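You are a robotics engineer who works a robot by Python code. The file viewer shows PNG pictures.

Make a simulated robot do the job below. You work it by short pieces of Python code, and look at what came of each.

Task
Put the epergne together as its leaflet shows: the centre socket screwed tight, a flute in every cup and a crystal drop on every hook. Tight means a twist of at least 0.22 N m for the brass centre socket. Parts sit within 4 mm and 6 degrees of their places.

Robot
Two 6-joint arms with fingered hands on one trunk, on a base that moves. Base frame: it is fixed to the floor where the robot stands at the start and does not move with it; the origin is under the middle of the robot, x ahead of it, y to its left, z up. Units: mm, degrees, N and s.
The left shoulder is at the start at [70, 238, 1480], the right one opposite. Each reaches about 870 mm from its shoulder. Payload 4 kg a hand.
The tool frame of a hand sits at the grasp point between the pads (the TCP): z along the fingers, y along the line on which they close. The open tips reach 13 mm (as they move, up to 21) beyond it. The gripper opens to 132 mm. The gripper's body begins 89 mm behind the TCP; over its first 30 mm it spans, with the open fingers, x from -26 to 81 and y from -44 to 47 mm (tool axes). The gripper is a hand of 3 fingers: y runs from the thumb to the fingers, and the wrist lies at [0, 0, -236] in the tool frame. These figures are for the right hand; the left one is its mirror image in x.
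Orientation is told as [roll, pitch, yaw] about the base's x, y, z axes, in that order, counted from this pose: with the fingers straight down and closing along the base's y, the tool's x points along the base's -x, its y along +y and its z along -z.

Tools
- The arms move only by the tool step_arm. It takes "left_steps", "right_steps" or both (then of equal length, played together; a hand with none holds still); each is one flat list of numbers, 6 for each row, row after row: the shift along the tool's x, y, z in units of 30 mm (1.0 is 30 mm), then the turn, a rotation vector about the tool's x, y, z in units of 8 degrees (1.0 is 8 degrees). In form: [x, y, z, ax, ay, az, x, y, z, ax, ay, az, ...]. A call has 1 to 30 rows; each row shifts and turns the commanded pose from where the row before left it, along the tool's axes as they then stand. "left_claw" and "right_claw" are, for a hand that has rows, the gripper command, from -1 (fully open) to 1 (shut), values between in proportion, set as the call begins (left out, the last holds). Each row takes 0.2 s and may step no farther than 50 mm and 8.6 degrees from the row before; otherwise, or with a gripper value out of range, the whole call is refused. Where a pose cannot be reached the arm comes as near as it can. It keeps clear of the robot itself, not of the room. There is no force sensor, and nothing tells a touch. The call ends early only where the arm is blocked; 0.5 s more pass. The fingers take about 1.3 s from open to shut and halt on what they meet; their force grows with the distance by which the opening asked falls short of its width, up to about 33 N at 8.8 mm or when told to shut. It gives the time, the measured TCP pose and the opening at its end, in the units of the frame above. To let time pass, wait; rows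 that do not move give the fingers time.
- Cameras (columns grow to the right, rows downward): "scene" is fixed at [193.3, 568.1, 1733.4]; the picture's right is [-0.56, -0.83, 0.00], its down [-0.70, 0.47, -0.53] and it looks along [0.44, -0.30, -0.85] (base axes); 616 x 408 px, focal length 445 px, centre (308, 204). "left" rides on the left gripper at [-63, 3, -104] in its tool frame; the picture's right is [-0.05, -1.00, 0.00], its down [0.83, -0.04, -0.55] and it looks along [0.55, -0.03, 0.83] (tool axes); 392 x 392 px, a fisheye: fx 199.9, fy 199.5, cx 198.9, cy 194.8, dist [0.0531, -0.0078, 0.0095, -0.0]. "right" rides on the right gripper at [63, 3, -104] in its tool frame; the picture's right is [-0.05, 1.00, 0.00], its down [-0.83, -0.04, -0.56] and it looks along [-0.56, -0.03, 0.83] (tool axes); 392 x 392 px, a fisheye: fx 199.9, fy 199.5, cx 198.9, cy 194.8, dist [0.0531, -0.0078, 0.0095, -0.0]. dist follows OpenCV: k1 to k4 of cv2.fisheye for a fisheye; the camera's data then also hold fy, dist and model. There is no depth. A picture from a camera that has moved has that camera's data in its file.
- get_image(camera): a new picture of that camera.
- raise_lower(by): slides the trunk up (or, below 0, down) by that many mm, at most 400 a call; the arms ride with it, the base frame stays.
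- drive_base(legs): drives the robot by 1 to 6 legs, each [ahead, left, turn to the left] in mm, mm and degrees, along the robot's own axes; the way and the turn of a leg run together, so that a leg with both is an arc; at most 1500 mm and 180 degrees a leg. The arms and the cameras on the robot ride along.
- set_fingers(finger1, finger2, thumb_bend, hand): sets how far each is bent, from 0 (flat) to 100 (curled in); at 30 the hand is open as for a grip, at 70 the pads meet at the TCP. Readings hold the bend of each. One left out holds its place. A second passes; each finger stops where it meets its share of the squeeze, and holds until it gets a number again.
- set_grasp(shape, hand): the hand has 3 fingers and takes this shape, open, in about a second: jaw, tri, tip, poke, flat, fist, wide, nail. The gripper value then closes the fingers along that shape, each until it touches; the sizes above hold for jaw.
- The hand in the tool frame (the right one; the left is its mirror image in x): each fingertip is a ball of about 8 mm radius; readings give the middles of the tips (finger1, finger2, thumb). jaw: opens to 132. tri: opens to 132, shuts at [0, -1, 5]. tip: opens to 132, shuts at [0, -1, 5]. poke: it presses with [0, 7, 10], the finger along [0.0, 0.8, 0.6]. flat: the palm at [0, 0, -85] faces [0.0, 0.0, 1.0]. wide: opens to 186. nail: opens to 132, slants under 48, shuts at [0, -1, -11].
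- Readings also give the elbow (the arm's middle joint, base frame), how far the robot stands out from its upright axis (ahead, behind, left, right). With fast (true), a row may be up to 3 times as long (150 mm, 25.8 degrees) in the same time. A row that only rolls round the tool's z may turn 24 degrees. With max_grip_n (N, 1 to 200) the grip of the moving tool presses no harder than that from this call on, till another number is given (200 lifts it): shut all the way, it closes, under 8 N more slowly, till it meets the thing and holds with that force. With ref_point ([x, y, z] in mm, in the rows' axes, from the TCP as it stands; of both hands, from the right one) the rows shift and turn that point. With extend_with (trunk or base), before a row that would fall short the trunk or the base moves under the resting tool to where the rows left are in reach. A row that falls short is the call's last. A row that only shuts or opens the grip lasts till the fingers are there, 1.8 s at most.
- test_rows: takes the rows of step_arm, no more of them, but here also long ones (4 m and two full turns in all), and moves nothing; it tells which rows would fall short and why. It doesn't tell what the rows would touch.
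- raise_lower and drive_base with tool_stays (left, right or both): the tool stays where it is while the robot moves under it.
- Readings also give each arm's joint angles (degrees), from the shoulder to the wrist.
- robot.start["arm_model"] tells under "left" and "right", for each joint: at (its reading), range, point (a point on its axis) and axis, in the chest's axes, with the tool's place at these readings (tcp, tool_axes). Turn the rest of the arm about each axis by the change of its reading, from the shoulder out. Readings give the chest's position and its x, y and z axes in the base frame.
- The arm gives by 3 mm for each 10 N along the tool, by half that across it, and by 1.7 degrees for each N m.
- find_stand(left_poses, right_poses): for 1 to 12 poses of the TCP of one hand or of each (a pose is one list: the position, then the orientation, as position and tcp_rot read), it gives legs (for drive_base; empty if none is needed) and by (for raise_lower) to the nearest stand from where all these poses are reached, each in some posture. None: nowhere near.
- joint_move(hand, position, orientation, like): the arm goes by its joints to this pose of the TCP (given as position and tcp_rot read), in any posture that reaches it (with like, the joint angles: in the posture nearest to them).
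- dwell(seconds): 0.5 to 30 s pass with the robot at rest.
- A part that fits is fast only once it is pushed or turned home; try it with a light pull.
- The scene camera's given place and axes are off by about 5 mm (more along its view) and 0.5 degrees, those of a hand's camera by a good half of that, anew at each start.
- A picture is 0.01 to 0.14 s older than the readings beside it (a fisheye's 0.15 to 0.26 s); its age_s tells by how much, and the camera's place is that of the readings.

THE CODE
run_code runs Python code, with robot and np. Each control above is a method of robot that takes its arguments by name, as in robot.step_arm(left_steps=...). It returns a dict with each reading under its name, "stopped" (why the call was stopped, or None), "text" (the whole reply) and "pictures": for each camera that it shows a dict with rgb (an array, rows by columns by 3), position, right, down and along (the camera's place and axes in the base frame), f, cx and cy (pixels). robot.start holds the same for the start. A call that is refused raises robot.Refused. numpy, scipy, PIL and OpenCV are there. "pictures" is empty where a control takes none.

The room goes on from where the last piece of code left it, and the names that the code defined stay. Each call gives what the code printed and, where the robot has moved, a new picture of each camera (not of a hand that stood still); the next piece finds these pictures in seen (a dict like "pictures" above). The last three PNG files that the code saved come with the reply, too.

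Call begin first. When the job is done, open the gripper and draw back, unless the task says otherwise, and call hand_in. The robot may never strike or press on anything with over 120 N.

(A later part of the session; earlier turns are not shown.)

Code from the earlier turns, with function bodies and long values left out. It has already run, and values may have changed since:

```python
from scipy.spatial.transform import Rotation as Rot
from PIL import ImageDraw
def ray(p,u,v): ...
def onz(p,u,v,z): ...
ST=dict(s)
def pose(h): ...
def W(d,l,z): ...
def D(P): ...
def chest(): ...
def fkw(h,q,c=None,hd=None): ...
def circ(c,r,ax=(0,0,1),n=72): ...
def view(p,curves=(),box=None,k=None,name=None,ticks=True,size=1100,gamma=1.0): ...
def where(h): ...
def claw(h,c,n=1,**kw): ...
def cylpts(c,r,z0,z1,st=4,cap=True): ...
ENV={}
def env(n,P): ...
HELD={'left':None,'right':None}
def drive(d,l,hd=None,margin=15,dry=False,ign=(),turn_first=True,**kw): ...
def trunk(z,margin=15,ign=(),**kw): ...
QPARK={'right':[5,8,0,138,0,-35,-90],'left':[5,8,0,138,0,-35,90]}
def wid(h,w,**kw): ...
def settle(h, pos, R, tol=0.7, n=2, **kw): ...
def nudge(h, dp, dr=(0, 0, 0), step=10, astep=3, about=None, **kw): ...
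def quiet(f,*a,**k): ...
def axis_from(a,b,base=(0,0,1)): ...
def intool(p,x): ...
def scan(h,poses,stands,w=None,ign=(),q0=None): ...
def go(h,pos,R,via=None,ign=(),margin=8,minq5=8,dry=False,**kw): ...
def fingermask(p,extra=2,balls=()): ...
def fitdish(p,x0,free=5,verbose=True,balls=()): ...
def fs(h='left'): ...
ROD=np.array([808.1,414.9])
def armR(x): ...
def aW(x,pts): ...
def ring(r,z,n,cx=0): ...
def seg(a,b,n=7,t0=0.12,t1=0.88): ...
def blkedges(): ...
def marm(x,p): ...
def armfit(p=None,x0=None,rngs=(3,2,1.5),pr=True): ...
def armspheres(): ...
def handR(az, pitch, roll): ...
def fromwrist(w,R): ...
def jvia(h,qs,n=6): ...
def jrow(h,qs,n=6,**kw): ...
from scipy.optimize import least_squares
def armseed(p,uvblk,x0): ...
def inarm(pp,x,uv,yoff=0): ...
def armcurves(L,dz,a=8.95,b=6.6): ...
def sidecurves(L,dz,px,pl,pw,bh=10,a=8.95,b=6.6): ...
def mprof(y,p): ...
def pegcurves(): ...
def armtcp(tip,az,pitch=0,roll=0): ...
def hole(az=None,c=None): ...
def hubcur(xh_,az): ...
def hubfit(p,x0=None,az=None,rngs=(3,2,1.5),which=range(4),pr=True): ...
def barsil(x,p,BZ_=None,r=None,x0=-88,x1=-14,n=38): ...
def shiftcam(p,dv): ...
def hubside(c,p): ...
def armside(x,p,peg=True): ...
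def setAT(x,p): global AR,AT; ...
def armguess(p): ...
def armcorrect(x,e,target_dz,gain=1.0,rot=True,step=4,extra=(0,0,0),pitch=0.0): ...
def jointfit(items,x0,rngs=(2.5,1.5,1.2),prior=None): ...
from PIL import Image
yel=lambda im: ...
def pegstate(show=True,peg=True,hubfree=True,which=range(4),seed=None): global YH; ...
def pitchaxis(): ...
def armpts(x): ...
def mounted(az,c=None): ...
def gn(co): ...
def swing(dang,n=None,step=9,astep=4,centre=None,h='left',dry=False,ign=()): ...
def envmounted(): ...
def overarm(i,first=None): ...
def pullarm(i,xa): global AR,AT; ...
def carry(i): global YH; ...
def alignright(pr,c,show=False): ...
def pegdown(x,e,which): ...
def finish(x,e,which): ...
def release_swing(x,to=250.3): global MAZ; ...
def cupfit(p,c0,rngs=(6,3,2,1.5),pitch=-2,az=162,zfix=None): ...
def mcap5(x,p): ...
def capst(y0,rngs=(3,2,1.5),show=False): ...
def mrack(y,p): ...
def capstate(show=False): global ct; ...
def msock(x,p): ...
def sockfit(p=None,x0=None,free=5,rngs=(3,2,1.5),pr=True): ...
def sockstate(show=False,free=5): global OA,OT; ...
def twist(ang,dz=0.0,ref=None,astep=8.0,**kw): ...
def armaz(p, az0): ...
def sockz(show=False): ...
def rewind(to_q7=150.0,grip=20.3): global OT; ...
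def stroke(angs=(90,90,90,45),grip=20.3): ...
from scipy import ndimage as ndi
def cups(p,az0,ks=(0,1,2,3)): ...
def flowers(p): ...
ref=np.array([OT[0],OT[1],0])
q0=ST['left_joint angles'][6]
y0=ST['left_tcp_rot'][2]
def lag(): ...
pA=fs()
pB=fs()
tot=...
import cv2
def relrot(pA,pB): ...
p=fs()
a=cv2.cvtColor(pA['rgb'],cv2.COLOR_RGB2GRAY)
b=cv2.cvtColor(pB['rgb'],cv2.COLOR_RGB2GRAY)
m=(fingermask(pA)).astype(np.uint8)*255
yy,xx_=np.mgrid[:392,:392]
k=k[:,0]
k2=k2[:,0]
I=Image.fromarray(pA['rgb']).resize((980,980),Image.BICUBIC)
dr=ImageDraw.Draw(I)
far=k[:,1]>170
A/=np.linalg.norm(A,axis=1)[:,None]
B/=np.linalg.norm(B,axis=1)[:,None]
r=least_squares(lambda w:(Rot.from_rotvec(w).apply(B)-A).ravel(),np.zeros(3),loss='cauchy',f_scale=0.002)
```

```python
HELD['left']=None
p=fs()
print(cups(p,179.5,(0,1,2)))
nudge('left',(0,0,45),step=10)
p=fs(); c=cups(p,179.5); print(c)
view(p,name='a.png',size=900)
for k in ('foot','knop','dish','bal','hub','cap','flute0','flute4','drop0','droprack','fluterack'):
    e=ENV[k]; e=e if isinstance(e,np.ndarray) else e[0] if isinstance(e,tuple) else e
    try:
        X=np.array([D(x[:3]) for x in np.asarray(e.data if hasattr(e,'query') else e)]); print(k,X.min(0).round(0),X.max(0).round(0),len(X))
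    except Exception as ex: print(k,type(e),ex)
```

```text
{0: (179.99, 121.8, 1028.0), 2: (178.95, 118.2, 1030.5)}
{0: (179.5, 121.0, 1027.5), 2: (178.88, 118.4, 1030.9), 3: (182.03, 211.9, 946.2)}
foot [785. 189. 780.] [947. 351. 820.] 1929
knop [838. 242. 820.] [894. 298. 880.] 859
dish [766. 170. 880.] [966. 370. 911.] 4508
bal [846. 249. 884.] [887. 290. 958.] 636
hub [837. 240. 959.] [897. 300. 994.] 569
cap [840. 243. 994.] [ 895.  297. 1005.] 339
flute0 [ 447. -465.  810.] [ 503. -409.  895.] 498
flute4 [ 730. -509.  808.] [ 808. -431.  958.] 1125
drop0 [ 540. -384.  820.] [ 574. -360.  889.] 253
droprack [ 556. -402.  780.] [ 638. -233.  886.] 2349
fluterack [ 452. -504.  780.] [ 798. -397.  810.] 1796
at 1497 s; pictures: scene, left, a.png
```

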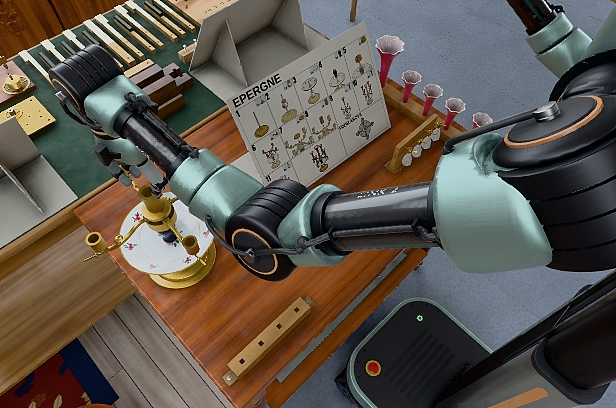

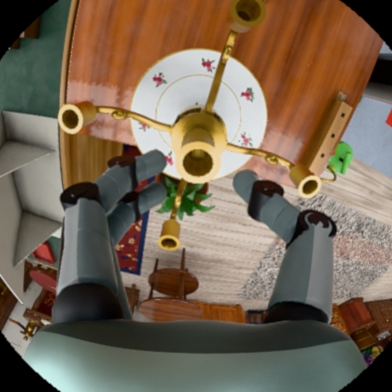

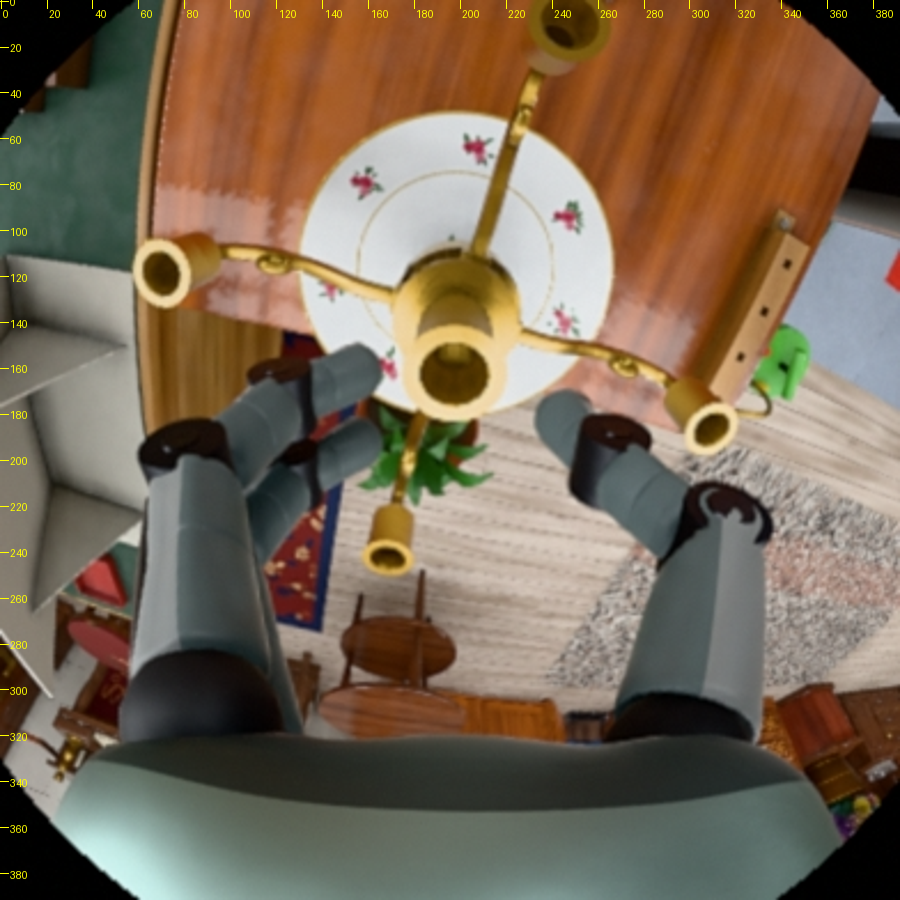

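```python
MAZ=[179.3,269.3,359.3,89.3]; envmounted()
env('socket',cylpts(*ROD,17,1005,1056) if False else np.array([[ROD[0]+17*np.cos(a),ROD[1]+17*np.sin(a),z] for a in np.linspace(0,2*np.pi,24,endpoint=False) for z in np.arange(1005,1057,4)]))
for k in ('foot','knop','bal','hub','m0','flute1','flute4','drop0'):
    X=ENV[k].data; c=np.array(ROD) if k in('foot','knop','bal','hub','m0') else X[:,:2].mean(0)
    r=np.hypot(*(X[:,:2]-c).T)
    if k=='m0': print(k,[(int(a),round(X[(r>=a)&(r<a+10),2].min()),round(X[(r>=a)&(r<a+10),2].max())) for a in range(20,160,10)])
    else: print(k,[(int(z),round(r[(X[:,2]>=z)&(X[:,2]<z+6)].max(),1)) for z in np.arange(X[:,2].min(),X[:,2].max(),6) if ((X[:,2]>=z)&(X[:,2]<z+6)).any()])
for pitch in (5,10,15):
  for z in (922,928,934):
    print(pitch,z,end=' ')
    scan('left',[((*ROD,z),handR(a,pitch,180)) for a in (44.3,)],[(215,20,0,1200)],w=45,ign=('bal','rod'))
```

```text
foot [(780, np.float64(82.0)), (786, np.float64(82.0)), (792, np.float64(67.0)), (798, np.float64(55.0)), (804, np.float64(39.0)), (810, np.float64(27.0)), (816, np.float64(23.0))]
knop [(819, np.float64(22.3)), (825, np.float64(25.5)), (831, np.float64(28.5)), (837, np.float64(29.0)), (843, np.float64(28.0)), (849, np.float64(25.0)), (855, np.float64(22.5)), (861, np.float64(18.0)), (867, np.float64(18.0)), (873, np.float64(20.0)), (879, np.float64(22.0))]
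bal [(884, np.float64(17.0)), (890, np.float64(15.2)), (896, np.float64(14.3)), (902, np.float64(15.2)), (908, np.float64(16.7)), (914, np.float64(19.6)), (920, np.float64(20.2)), (926, np.float64(20.8)), (932, np.float64(21.3)), (938, np.float64(19.2)), (944, np.float64(18.1)), (950, np.float64(17.2)), (956, np.float64(15.4))]
hub [(959, np.float64(30.0)), (965, np.float64(30.0)), (971, np.float64(30.0)), (977, np.float64(30.0)), (983, np.float64(30.0)), (989, np.float64(10.7))]
m0 [(20, 985, 993), (30, 985, 993), (40, 983, 992), (50, 978, 988), (60, 972, 983), (70, 966, 984), (80, 964, 992), (90, 963, 991), (100, 965, 1027), (110, 970, 1027), (120, 972, 1027), (130, 975, 1026), (140, 978, 982), (150, 983, 984)]
flute1 [(810, np.float64(8.3)), (816, np.float64(8.6)), (822, np.float64(9.1)), (828, np.float64(9.4)), (834, np.float64(9.7)), (840, np.float64(10.6)), (846, np.float64(11.1)), (852, np.float64(12.3)), (858, np.float64(12.9)), (864, np.float64(13.4)), (870, np.float64(15.5)), (876, np.float64(17.0)), (882, np.float64(20.0)), (888, np.float64(24.0)), (894, np.float64(28.0))]
flute4 [(808, np.float64(9.3)), (814, np.float64(9.5)), (820, np.float64(10.1)), (826, np.float64(10.3)), (832, np.float64(10.9)), (838, np.float64(11.1)), (844, np.float64(11.7)), (850, np.float64(11.9)), (856, np.float64(12.5)), (862, np.float64(12.7)), (868, np.float64(13.6)), (874, np.float64(14.2)), (880, np.float64(15.3)), (886, np.float64(15.9)), (892, np.float64(17.1)), (898, np.float64(17.7)), (904, np.float64(18.8)), (910, np.float64(19.4)), (916, np.float64(20.0)), (922, np.float64(22.9)), (928, np.float64(24.3)), (934, np.float64(27.1)), (940, np.float64(28.6)), (946, np.float64(33.0)), (952, np.float64(36.0))]
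drop0 [(820, np.float64(3.8)), (826, np.float64(9.3)), (832, np.float64(12.1)), (838, np.float64(12.1)), (844, np.float64(10.6)), (850, np.float64(9.1)), (856, np.float64(6.1)), (862, np.float64(4.6)), (868, np.float64(5.6)), (874, np.float64(16.1)), (880, np.float64(10.2)), (886, np.float64(18.9))]
5 922 (215, 20, 0, 1200) err 0 [  2.  -1.   0. 104. -69. -48. 153.] [  2.  -1.   0. 104. -69. -48. 153.] minq5 48 {'dish': (-6.7, 'hand'), 'hub': (16.7, 'fing'), 'm0': (17.2, 'fing'), 'knop': (22.6, 'fing'), 'm1': (27.5, 'fing'), 'armrack': (44.3, 'arm')}
5 928 (215, 20, 0, 1200) err 0 [  2.  -1.   0. 105. -68. -49. 151.] [  2.  -1.   0. 105. -68. -49. 151.] minq5 49 {'dish': (-1.3, 'hand'), 'hub': (11.0, 'fing'), 'm0': (11.8, 'fing'), 'm1': (21.9, 'fing'), 'knop': (28.3, 'fing'), 'm3': (40.4, 'fing')}
5 934 (215, 20, 0, 1200) err 0 [  3.  -1.   0. 106. -67. -49. 150.] [  3.  -1.   0. 106. -67. -49. 150.] minq5 49 {'dish': (4.4, 'hand'), 'hub': (5.1, 'fing'), 'm0': (6.6, 'fing'), 'm1': (16.4, 'fing'), 'knop': (34.2, 'fing'), 'm3': (34.8, 'fing'), 'cap': (39.7, 'fing')}
10 922 (215, 20, 0, 1200) err 0 [  3.  -1.   0. 107. -60. -53. 145.] [  3.  -1.   0. 107. -60. -53. 145.] minq5 53 {'dish': (1.8, 'hand'), 'm0': (12.7, 'fing'), 'hub': (16.2, 'fing'), 'knop': (22.3, 'fing'), 'm1': (22.8, 'fing')}
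10 928 (215, 20, 0, 1200) err 0 [  4.  -1.   0. 107. -60. -53. 144.] [  4.  -1.   0. 107. -60. -53. 144.] minq5 53 {'m0': (7.5, 'fing'), 'dish': (7.6, 'hand'), 'hub': (10.5, 'fing'), 'm1': (17.2, 'fing'), 'knop': (28.0, 'fing'), 'm3': (40.6, 'fing'), 'cap': (44.5, 'fing')}
10 934 (215, 20, 0, 1200) err 0 [  4.  -1.   0. 108. -59. -54. 143.] [  4.  -1.   0. 108. -59. -54. 143.] minq5 54 {'m0': (2.4, 'fing'), 'hub': (5.0, 'fing'), 'm1': (11.9, 'fing'), 'dish': (13.4, 'hand'), 'knop': (33.9, 'fing'), 'm3': (35.0, 'fing'), 'cap': (38.8, 'fing')}
15 922 (215, 20, 0, 1200) err 0 [  5.  -0.   0. 109. -53. -58. 139.] [  5.  -0.   0. 109. -53. -58. 139.] minq5 58 {'m0': (8.6, 'fing'), 'dish': (10.6, 'hand'), 'hub': (15.4, 'fing'), 'm1': (18.2, 'fing'), 'knop': (22.1, 'fing'), 'cap': (43.4, 'cam')}
15 928 (215, 20, 0, 1200) err 0 [  5.  -0.   0. 109. -52. -59. 138.] [  5.  -0.   0. 109. -52. -59. 138.] minq5 59 {'m0': (3.3, 'fing'), 'hub': (10.0, 'fing'), 'm1': (12.8, 'fing'), 'dish': (16.5, 'hand'), 'knop': (27.9, 'fing'), 'm3': (41.0, 'fing'), 'cap': (42.7, 'fing')}
15 934 (215, 20, 0, 1200) err 0 [  6.  -0.   0. 110. -52. -59. 137.] [  6.  -0.   0. 110. -52. -59. 137.] minq5 59 {'m0': (-1.5, 'fing'), 'hub': (4.7, 'fing'), 'm1': (7.4, 'fing'), 'dish': (22.4, 'fing'), 'knop': (33.7, 'fing'), 'm3': (35.4, 'fing'), 'cap': (37.3, 'fing')}
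at 1497 s; pictures: none, as the robot has not moved
```

```python
print(QPARK, chest())
for h in('left','right'):
    P,R,o=fkw(h,np.array(QPARK[h],float)); print(h,D(P).round(0),[D(x).round(0) for x in o])
print(ST['trunk travel left (down, up)'], ST['stands out'])
```

```text
{'right': [5, 8, 0, 138, 0, -35, -90], 'left': [5, 8, 0, 138, 0, -35, 90]} (array([ 209.8,   55.4, 1473.7]), 9.9)
left [ 780.  263. 1466.] [array([ 284.,  186., 1474.]), array([ 284.,  255., 1474.]), array([ 292.,  269., 1380.]), array([ 342.,  300., 1161.]), array([ 426.,  293., 1223.]), array([ 555.,  270., 1393.]), array([ 607.,  269., 1410.])]
right [ 780. -227. 1466.] [array([ 284., -150., 1474.]), array([ 284., -220., 1474.]), array([ 292., -233., 1379.]), array([ 342., -264., 1161.]), array([ 426., -257., 1223.]), array([ 555., -235., 1393.]), array([ 608., -233., 1410.])]
[-920.0, 20.0] [662.0, 255.0, 440.0, 374.0]
at 1497 s; pictures: none, as the robot has not moved
```

```python
jrow('right',[QPARK['right']]); where('right')
nudge('left',(-20,0,50),step=20)
where('left')
jrow('left',[[25,12,0,90,0,-85,70],[10,8,0,125,-20,-45,100]],dry=True)
```

```text
right dlz [ 778.2 -227.3 1466.1] rpy [-155.   -70.1  155.8] w 34.1 q [5.0, 9.0, 0.0, 138.6, 0.0, -35.3, -89.3]
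left dlz [ 787.3  415.1 1132. ] rpy [ -0.1  -0.1 -76. ] w 43.8 q [38.3, 22.2, 0.0, 76.3, 19.2, -115.5, 8.4]
err 0.0 minq5 45 dq 3 qend [ 10.   8.   0. 125. -20. -45. 100.] clear {}
at 1501 s; pictures: scene, right, left
```

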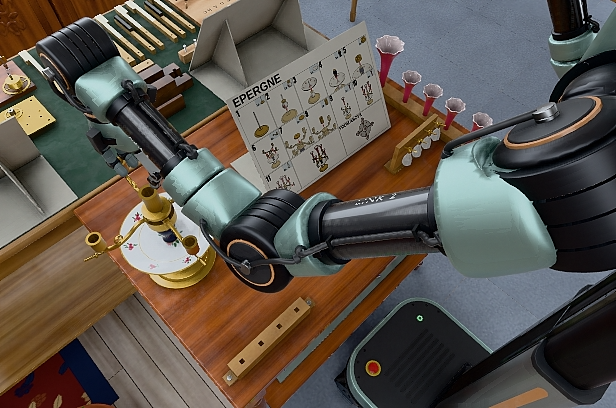

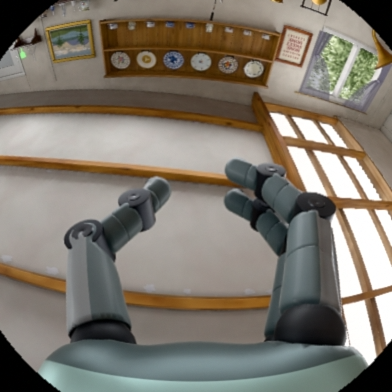

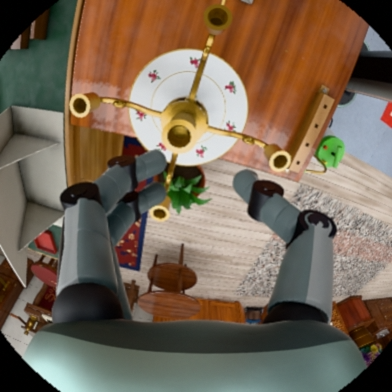

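```python
p=fs(); print(cups(p,179.3))
cur=[]
for k in range(4):
    a=179.3+90*k; c=[ROD[0]+121*np.cos(np.radians(a)),ROD[1]+121*np.sin(np.radians(a)),1030.5]; cur+=marm([*c,a,-2,0],p)[:2]
view(p,cur,(60,0,310,250),name='a.png',size=1000)
jrow('left',[[25,12,0,90,0,-85,70],[10,8,0,125,-20,-45,100]]); where('left')
trunk(1250)
Rg=handR(44.3,14,180); Pg=np.array([*ROD,924.0]); zg=D(Rg[:,2])
go('left',Pg-200*zg+[0,0,30],Rg,dry=True)
```

```text
{0: (179.89, 120.4, 1030.2), 1: (179.07, 121.0, 1027.6), 2: (179.39, 118.7, 1030.1), 3: (179.45, 224.6, 905.0)}
left dlz [ 842.7  337.3 1385.3] rpy [107.1 -77.5 -91.7] w 43.8 q [10.5, 7.2, 0.0, 125.3, -20.1, -45.6, 98.9]
base d 213 l 20 heading 0.0 chest z 1253
err 69.1 minq5 34 dq 4 qend [-25. -23.   0. 135. -48. -34. 118.] clear {} | left hand would fall short: row 2, 3, 4, 5 (row 2: the arm would meet the robot's body; short by 36.0 mm and 6.0 degrees; the last pose is in reach with the trunk moved by -650.0 mm; with extend_with the robot looks for a place from which the rows are in reach
at 1510 s; pictures: scene, right, left, a.png
```

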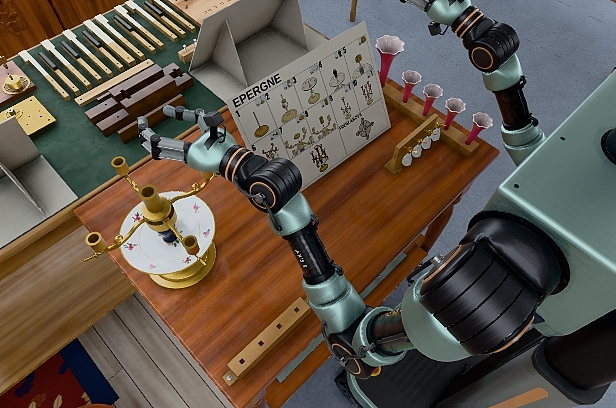

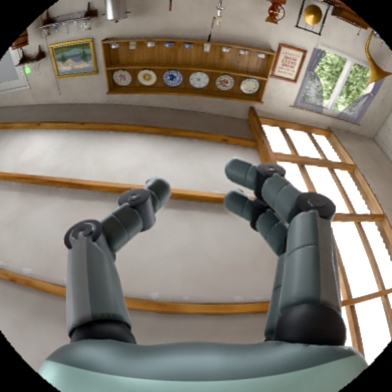

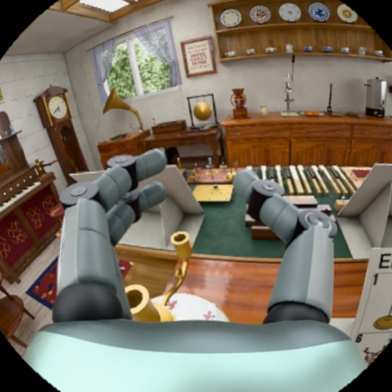

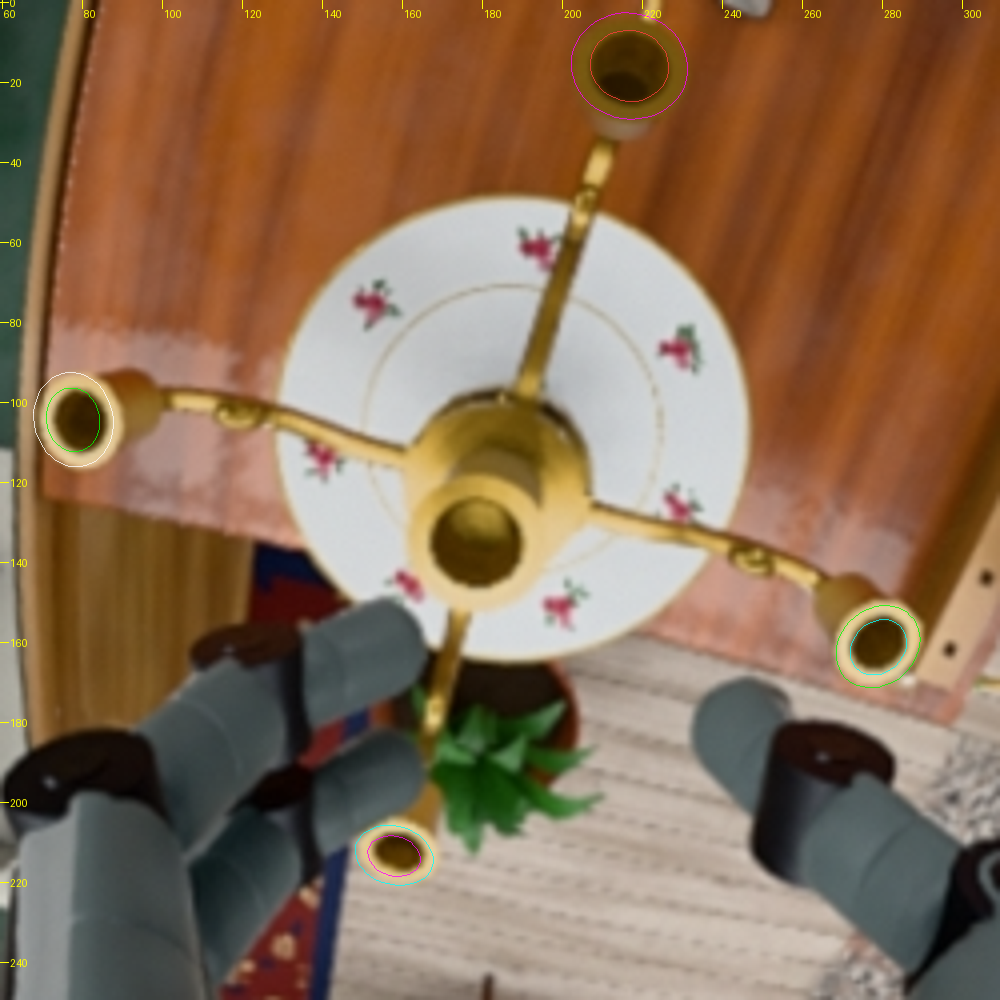

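```python
drive(200,-50,0)
go('left',Pg-125*zg+[0,0,150],Rg,dry=True)
go('left',Pg-125*zg+[0,0,10],Rg,via=[(Pg-125*zg+[0,0,150],Rg)],dry=True)
scan('left',[(Pg,handR(a,14,180)) for a in np.linspace(44.3,-45.7,10)],[(200,-50,0,1250),(200,-50,0,1200),(215,-30,0,1200)],ign=('bal','rod','m0','m1','m2','m3'))
```

```text
base d 200 l -50 heading 0.0 chest z 1251
err 0.0 minq5 47 dq 3 qend [  6.  -7.   0. 135. -49. -72. 114.] clear {}
err 0.0 minq5 47 dq 3 qend [ -8.  -5.   0. 120. -58. -54. 139.] clear {}
(200, -50, 0, 1250) err 0 [  5.  13.   0.  97. -48. -53. 152.] [ 23.  45.   0.  47. 119. -73.  -5.] minq5 8 {'dish': (10.7, 'hand'), 'hub': (13.4, 'fing'), 'knop': (23.8, 'fing')}
(200, -50, 0, 1200) err 0 [  7.  14.   0. 104. -42. -59. 145.] [ 20.  49.   0.  57. 122. -70.   3.] minq5 9 {'dish': (10.7, 'hand'), 'hub': (13.4, 'fing'), 'knop': (23.8, 'fing')}
(215, -30, 0, 1200) err 27 [  5.  11.   0. 108. -45. -59. 143.] [ 12.  50.   0.  62. -48.  66. 172.] minq5 6 {'dish': (10.7, 'hand'), 'hub': (13.4, 'fing'), 'knop': (23.8, 'fing')}
at 1512 s; pictures: scene, right, left
```

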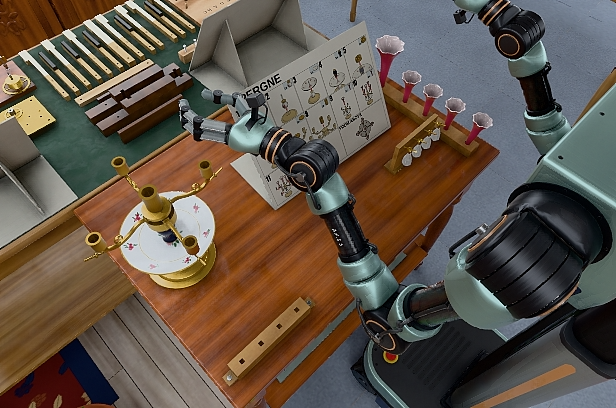

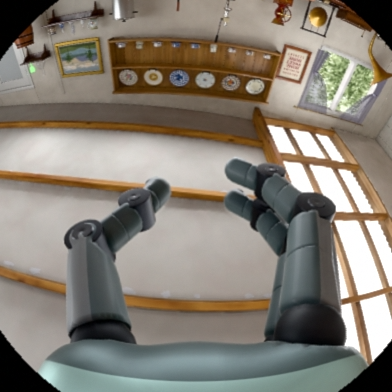

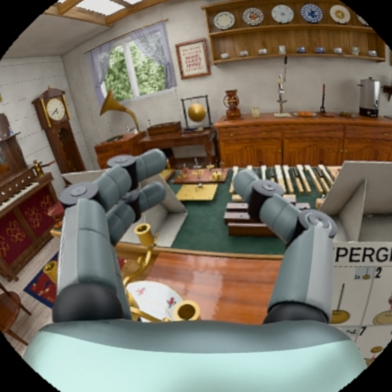

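```python
wid('left',58)
Pg=np.array([*ROD,923.0])-4.7*zg*[1,1,0]
go('left',Pg-125*zg+[0,0,5],Rg,via=[(Pg-125*zg+[0,0,150],Rg)],step=25,astep=6)
go('left',Pg-70*zg,Rg,step=10)
p=fs(); where('left')
xd=fitdish(p,[*ROD,879.5,0,0],free=3)
cur=[circ(W(*xd[:2],xd[2]+31.5),100),circ(W(*ROD,959),30),circ(W(*ROD,984),30),circ(W(*ROD,928),21),circ(W(*ROD,1055.3),17.2)]
view(p,cur,name='a.png',size=1000)
```

```text
left dlz [756.  364.5 938.2] rpy [  0.3 -75.9  44.2] w 57.7 q [-3.3, 4.4, 0.0, 110.8, -53.7, -55.3, 146.7]
left dish [808.03 415.04 878.36   0.     0.  ] n 101 57 med 0.30
at 1518 s; pictures: scene, left, a.png
```

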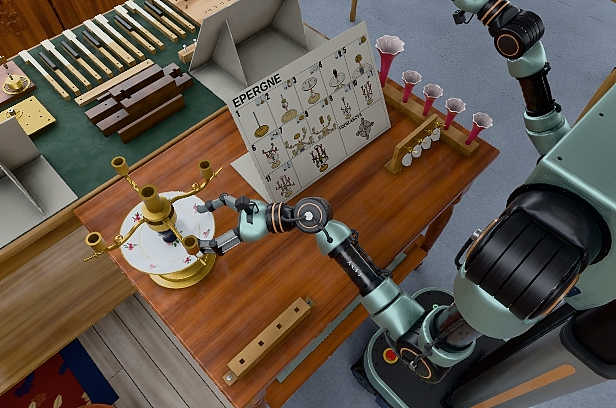

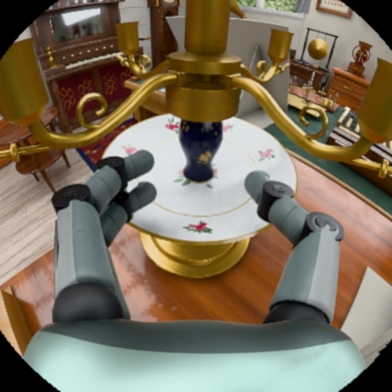

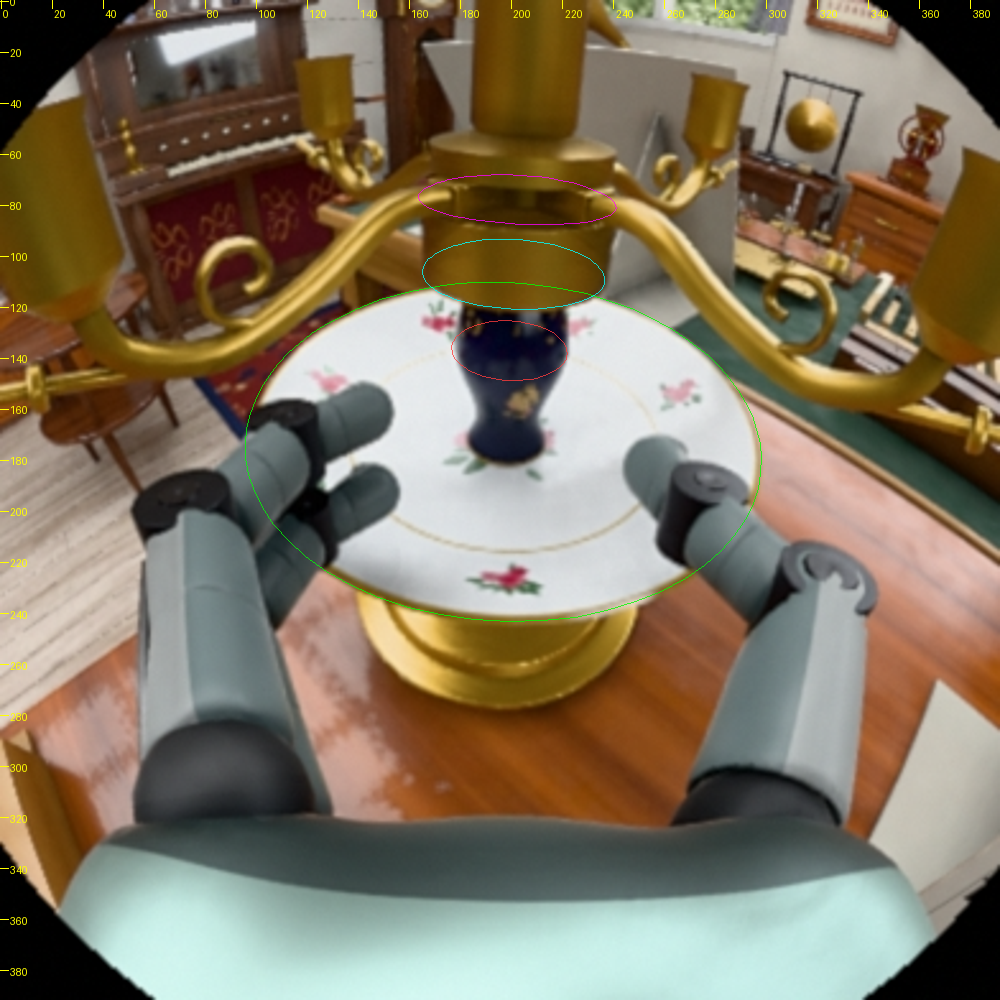

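```python
Pg=np.array([808.0,415.0,923.0])-2.5*zg*[1,1,0]
go('left',Pg,Rg,step=8,ign=('bal','rod'),margin=4)
p=settle('left',Pg,Rg); where('left')
xd=fitdish(p,[*ROD,879.5,0,0],free=3)
print('axis in tool',p['R'].T@(W(*xd[:2],D(p['P'])[2])-p['P']))
cur=[circ(W(*xd[:2],xd[2]+31.5),100),circ(W(*xd[:2],959),30),circ(W(*xd[:2],928),21),circ(W(*xd[:2],884),17)]
view(p,cur,name='a.png',size=1000)
```

```text
left dlz [805.9 413.4 923.4] rpy [  0.3 -75.9  44.2] w 57.7 q [5.0, 12.6, 0.0, 97.6, -48.7, -52.8, 152.2]
left dish [807.38 413.55 879.4    0.     0.  ] n 44 39 med 0.19
axis in tool [-0.36 -0.22  1.42]
at 1521 s; pictures: scene, left, a.png
```

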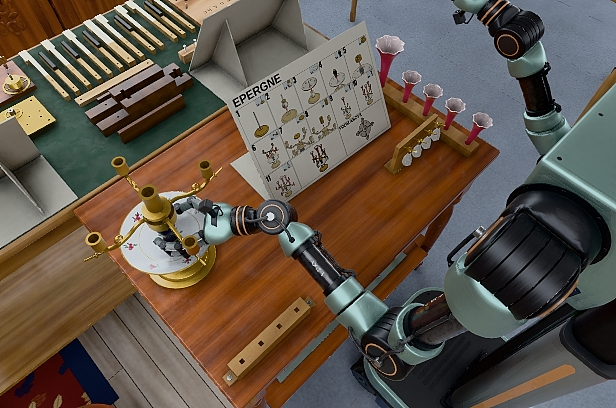

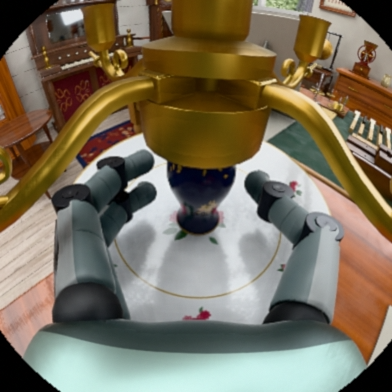

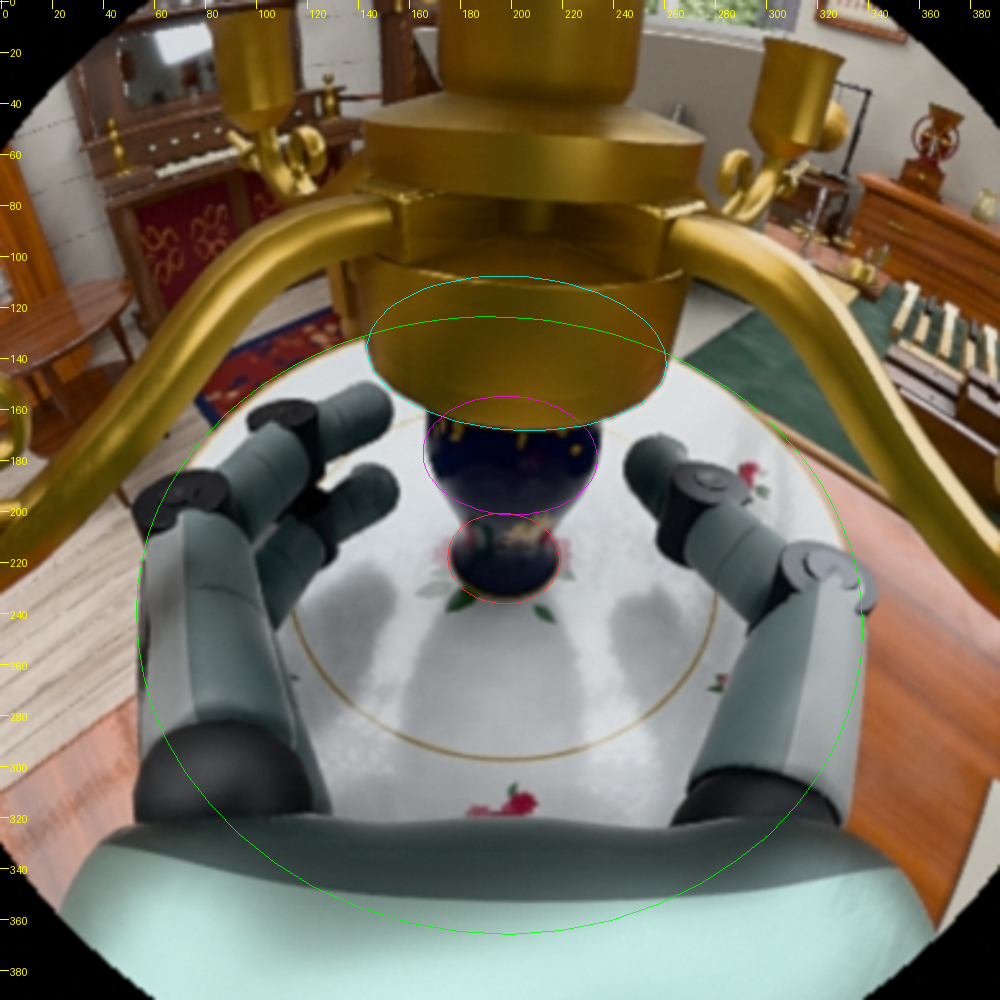

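```python
wid('left',44); claw('left',1.0,max_grip_n=8); print(ST['left_width'],ST['left_fingertips'])
w0=ST['left_width']; wid('left',w0-11,max_grip_n=33); print(ST['left_width'],ST['left_fingertips'])
def hubfit(p,x0):
    # epergne pose from dish circles + hub lower rim; x=(d,l,z of dish foot, tilts)
    def model(x,p):
        ax=axis_from(x[3],x[4]); c=W(*x[:3]); A=W(*ax)
        return [circ(c+79.6*A,30,ax)]
    return model
def epst(show=False):
    p=fs(); xd=quiet(fitdish,p,EP,free=5)
    t,a=intool(p,xd); print('dish',xd.round(2),'in hand',t.round(1),'tcp',D(p['P']).round(1),'pitch %.2f'%np.degrees(np.arcsin(-p['R'][2,2])),'w',ST['left_width'])
    if show:
        ax=axis_from(xd[3],xd[4]); c=W(*xd[:3]); A=W(*ax)
        view(p,[circ(c+31.5*A,100,ax),circ(c+79.6*A,30,ax),circ(c+4.6*A,17,ax)],name='a.png',size=900)
    return p,xd
EP=np.array([*ROD,879.5,0,0])
p,xd=epst()
for i in range(3):
    nudge('left',(0,0,2),step=1); p,xd=epst(i==2)
```

```text
32.7 [[-10.9, 26.1, 5.1], [11.5, 22.5, 5.4], [0.1, -26.8, 4.6]]
31.6 [[-12.2, 23.9, 5.0], [11.6, 19.7, 5.5], [0.1, -23.7, 3.8]]
dish [807.99 414.28 879.47   0.04   0.49] in hand [42.  -0.3 11. ] tcp [807.6 414.  922.8] pitch 14.11 w 31.6
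dish [807.68 414.42 879.35   0.09   0.48] in hand [42.1 -0.4 11.1] tcp [807.2 414.2 922.9] pitch 14.22 w 31.6
dish [807.46 414.45 878.68   0.14   0.47] in hand [42.4 -0.4 11.2] tcp [807.1 414.3 922.5] pitch 14.33 w 31.6
dish [807.19 413.68 878.7    0.13   0.47] in hand [42.7 -0.5 11.1] tcp [806.9 413.8 922.8] pitch 14.48 w 31.6
at 1528 s; pictures: scene, left, a.png
```

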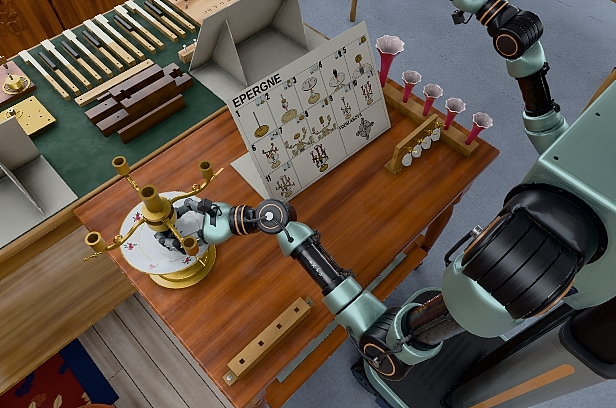

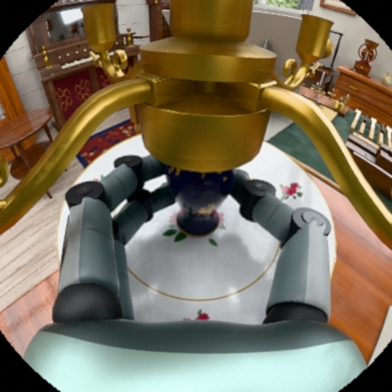

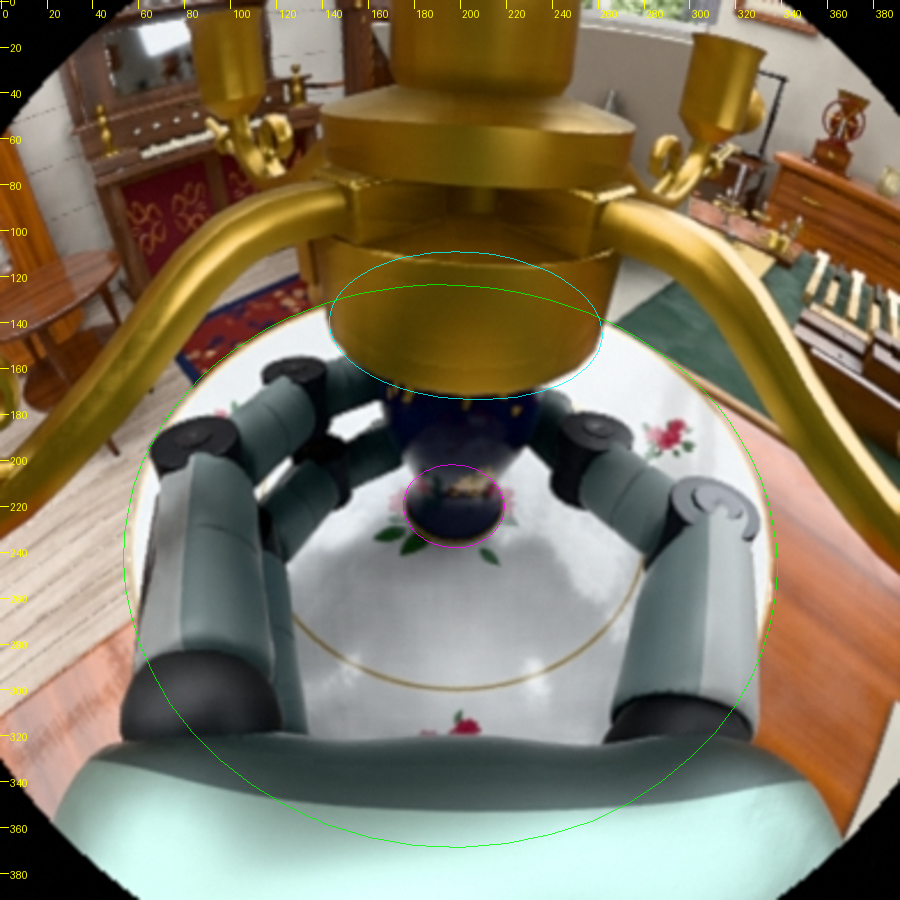

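```python
lift=6
for i in range(5):
    nudge('left',(0,0,1.5),step=1); lift+=1.5; p,xd=epst(True); t,a=intool(p,xd)
    if xd[2]>880.6 or t[0]>45: break
print(lift)
```

```text
dish [807.07 413.57 878.75  -0.19   0.32] in hand [42.8 -0.5 10.9] tcp [807.1 413.9 922.9] pitch 14.62 w 31.6
dish [807.54 413.94 880.11  -0.06   0.41] in hand [43.  -0.6 11.1] tcp [807.4 414.3 924.5] pitch 14.62 w 31.6
dish [807.4  413.85 880.24  -0.32   0.16] in hand [43.1 -0.6 10.8] tcp [807.6 414.5 924.7] pitch 14.78 w 31.6
dish [807.31 413.69 879.54  -0.28   0.31] in hand [43.3 -0.7 10.8] tcp [807.5 414.4 924.2] pitch 14.82 w 31.6
dish [807.14 413.66 879.52  -0.4    0.17] in hand [43.4 -0.9 10.9] tcp [807.3 414.5 924.3] pitch 14.96 w 31.6
13.5
at 1534 s; pictures: scene, a.png
```

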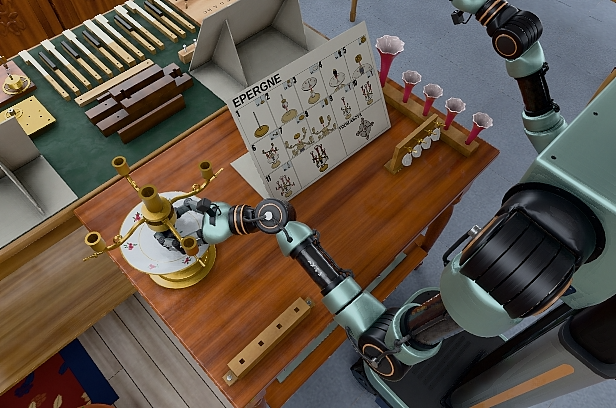

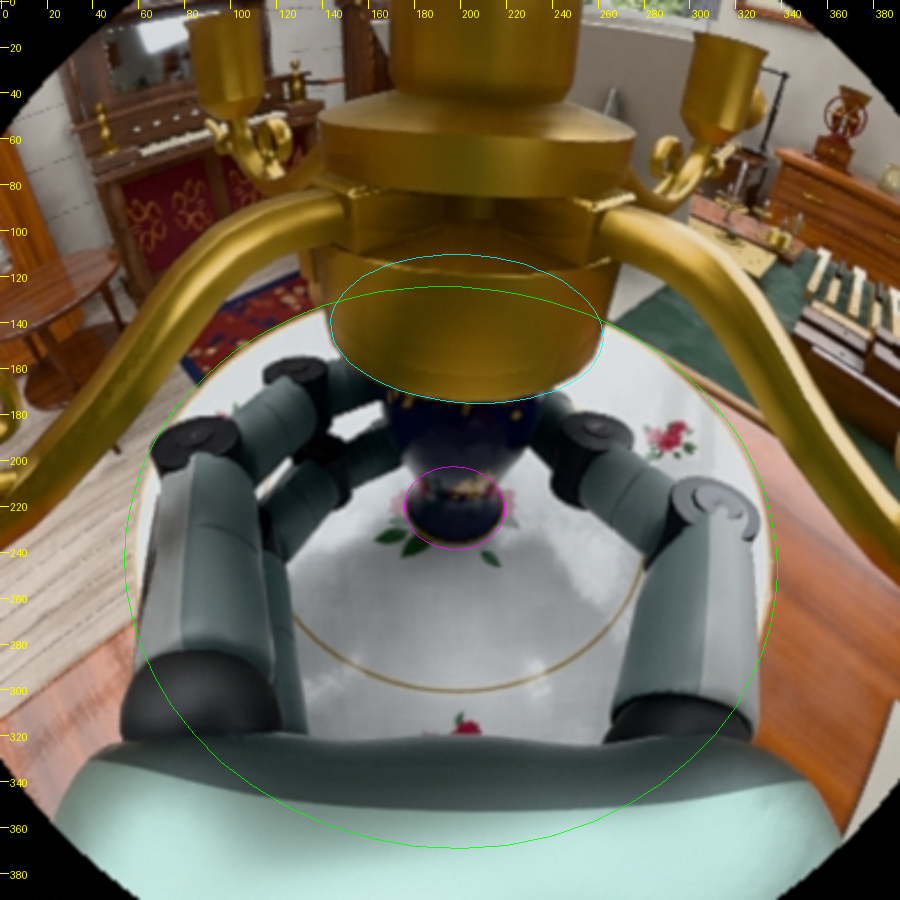

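```python
f0=flowers(p); print(f0)
IG=('bal','rod','m0','m1','m2','m3','hub','dish','knop','cap','socket')
swing(-6,centre=[807.5,414.2],step=4,astep=1.5,ign=IG)
p,xd=epst(True); print(flowers(p)); where('left')
```

```text
[[329.01  82.17]]
dish [805.98 414.06 879.3   -0.24   0.29] in hand [44.1 -1.  10.2] tcp [806.7 415.2 924.6] pitch 14.68 w 31.6
[[325.82  79.85]]
left dlz [806.7 415.8 925.2] rpy [  3.  -75.3  36. ] w 31.6 q [1.9, 17.0, 0.0, 101.4, -41.2, -50.1, 148.5]
at 1535 s; pictures: scene, left, a.png
```

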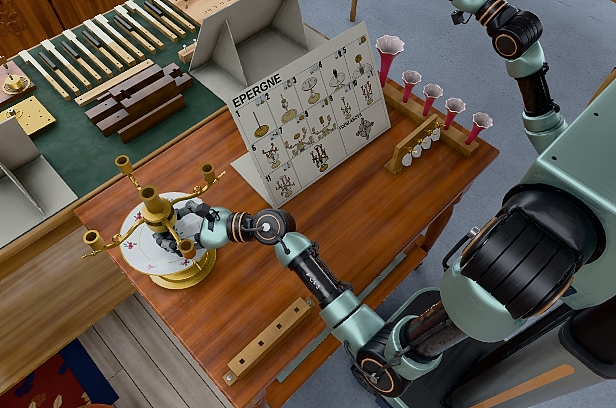

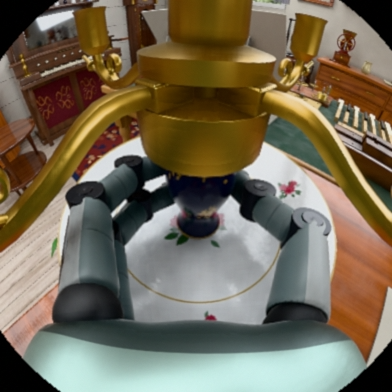

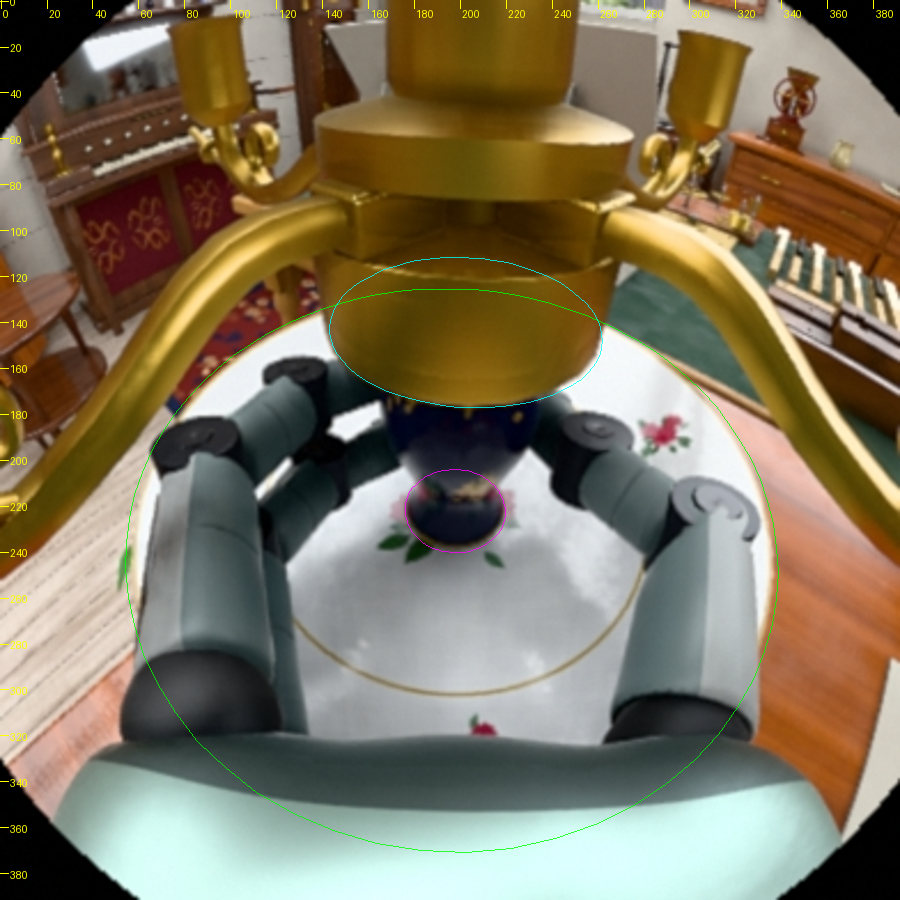

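```python
def haz(p): z=D(p['R'][:,2]); return np.degrees(np.arctan2(z[1],z[0]))
def flowers(p,c=None):
    c=ROD if c is None else c
    a=p['rgb'].astype(float); m=(a[...,0]>120)&(a[...,0]-a[...,1]>60)&(a[...,2]>a[...,1]+8)
    L,n=ndi.label(m); out=[]
    for i in range(1,n+1):
        k=L==i
        if k.sum()<12: continue
        v,u=np.nonzero(k); P=D(onz(p,u.mean(),v.mean(),899.0))
        r=np.hypot(P[0]-c[0],P[1]-c[1])
        if 55<r<95: out.append((np.degrees(np.arctan2(P[1]-c[1],P[0]-c[0]))%360,r))
    return np.array(sorted(out))
print(haz(p),flowers(p,xd[:2]))
swing(-6,centre=[807.5,414.2],step=4,astep=1.5,ign=IG)
p,xd=epst(True); print(haz(p),flowers(p,xd[:2]))
```

```text
39.097760253554604 [[327.16  81.16]]
dish [805.64 415.39 880.21  -0.48   0.06] in hand [45.  -1.5  8.8] tcp [807.6 417.6 926. ] pitch 14.64 w 30.8
33.25057552525302 [[326.48  82.25]]
at 1537 s; pictures: scene, left, a.png
```

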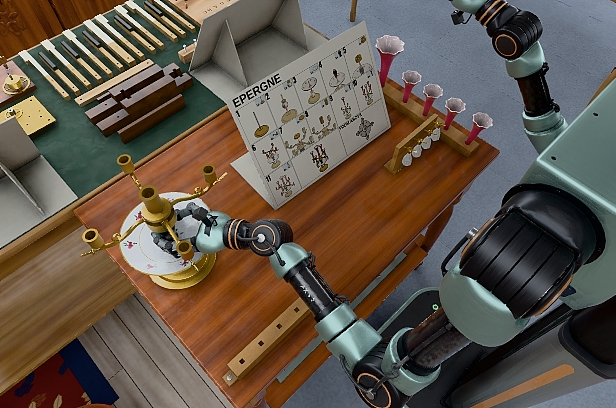

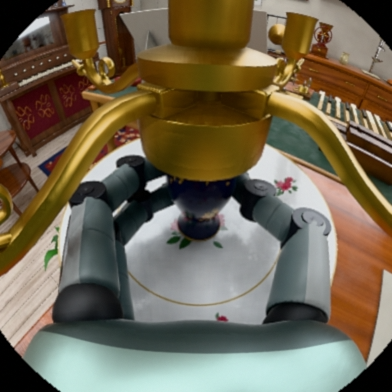

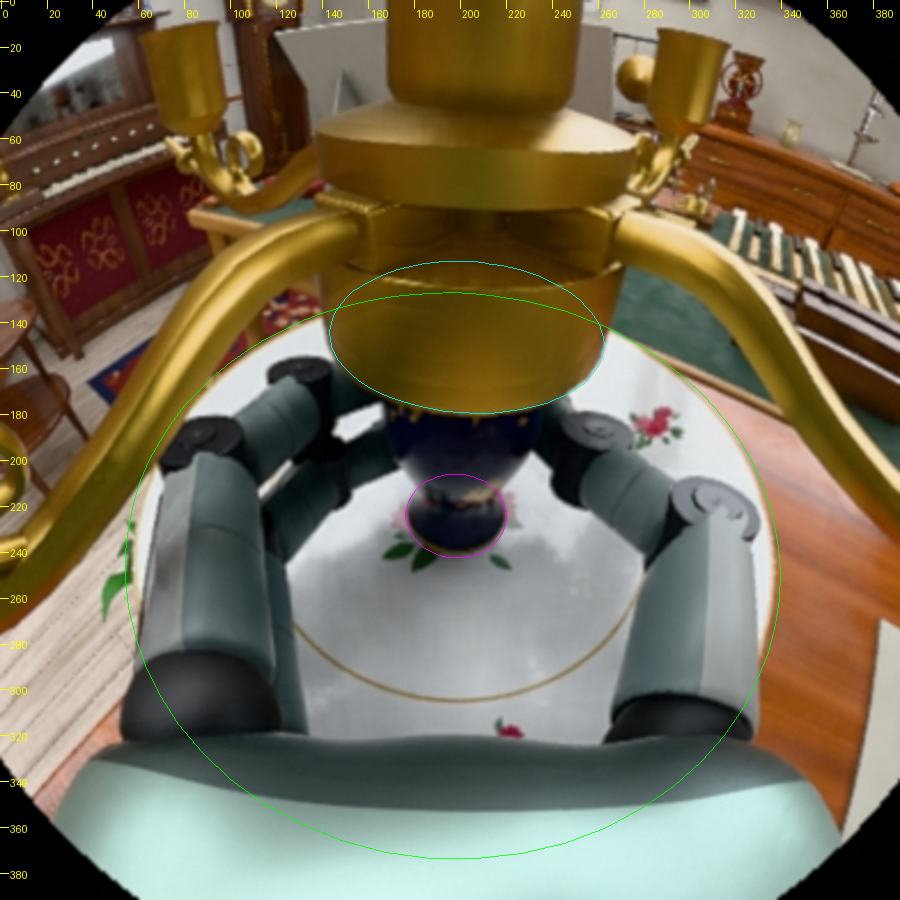

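```python
nudge('left',(0,0,-9),step=2); p,xd=epst()
swing(2,centre=xd[:2],step=4,astep=1.5,ign=IG)
wid('left',40); wid('left',54)
p,xd=epst(); Rn=pose('left')[1]
Pq=np.array([*xd[:2],923.0]); Rn=handR(41.5,14,180); zn=D(Rn[:,2])
go('left',Pq-2.5*zn,Rn,ign=IG,step=4,astep=2)
go('left',Pq-75*zn,Rn,ign=('bal','rod'),margin=3,step=8)
p,xd=epst(True); print(flowers(p,xd[:2])); print(cups(p,176.5,(2,3)))
```

```text
dish [804.55 414.48 879.62  -0.69   0.13] in hand [44.8 -0.9  7.9] tcp [807.  416.5 925. ] pitch 13.94 w 31.0
dish [805.31 415.19 878.92  -0.29   0.29] in hand [47.3  1.4 11.2] tcp [806.7 414.1 927.5] pitch 13.94 w 53.7
Traceback (most recent call last):
  File "code262", line 7, in <module>
    go('left',Pq-75*zn,Rn,ign=('bal','rod'),margin=3,step=8)
    ~~^^^^^^^^^^^^^^^^^^^^^^^^^^^^^^^^^^^^^^^^^^^^^^^^^^^^^^
  File "code62", line 14, in go
    if E.max()>2 or np.abs(Q[:,5]).min()<minq5 or dq>35 or bad: raise RuntimeError('plan bad: '+msg+' min %s max %s'%(Q.min(0),Q.max(0)))
                                                                ^^^^^^^^^^^^^^^^^^^^^^^^^^^^^^^^^^^^^^^^^^^^^^^^^^^^^^^^^^^^^^^^^^^^^^^^^
RuntimeError: plan bad: err 0.0 minq5 52 dq 2 qend [ -5.   8.   0. 113. -49. -54. 146.] clear {'m0': (0.8, 'fing', 1), 'dish': (8.6, 'fing', 1), 'hub': (14.0, 'fing', 1), 'm1': (16.0, 'fing', 0), 'knop': (29.4, 'fing', 0)} min [ -5.35   7.63   0.   100.94 -49.32 -54.04 145.89] max [  2.2   13.96   0.   112.81 -45.56 -51.51 150.42]
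at 1543 s; pictures: scene, right, left
```

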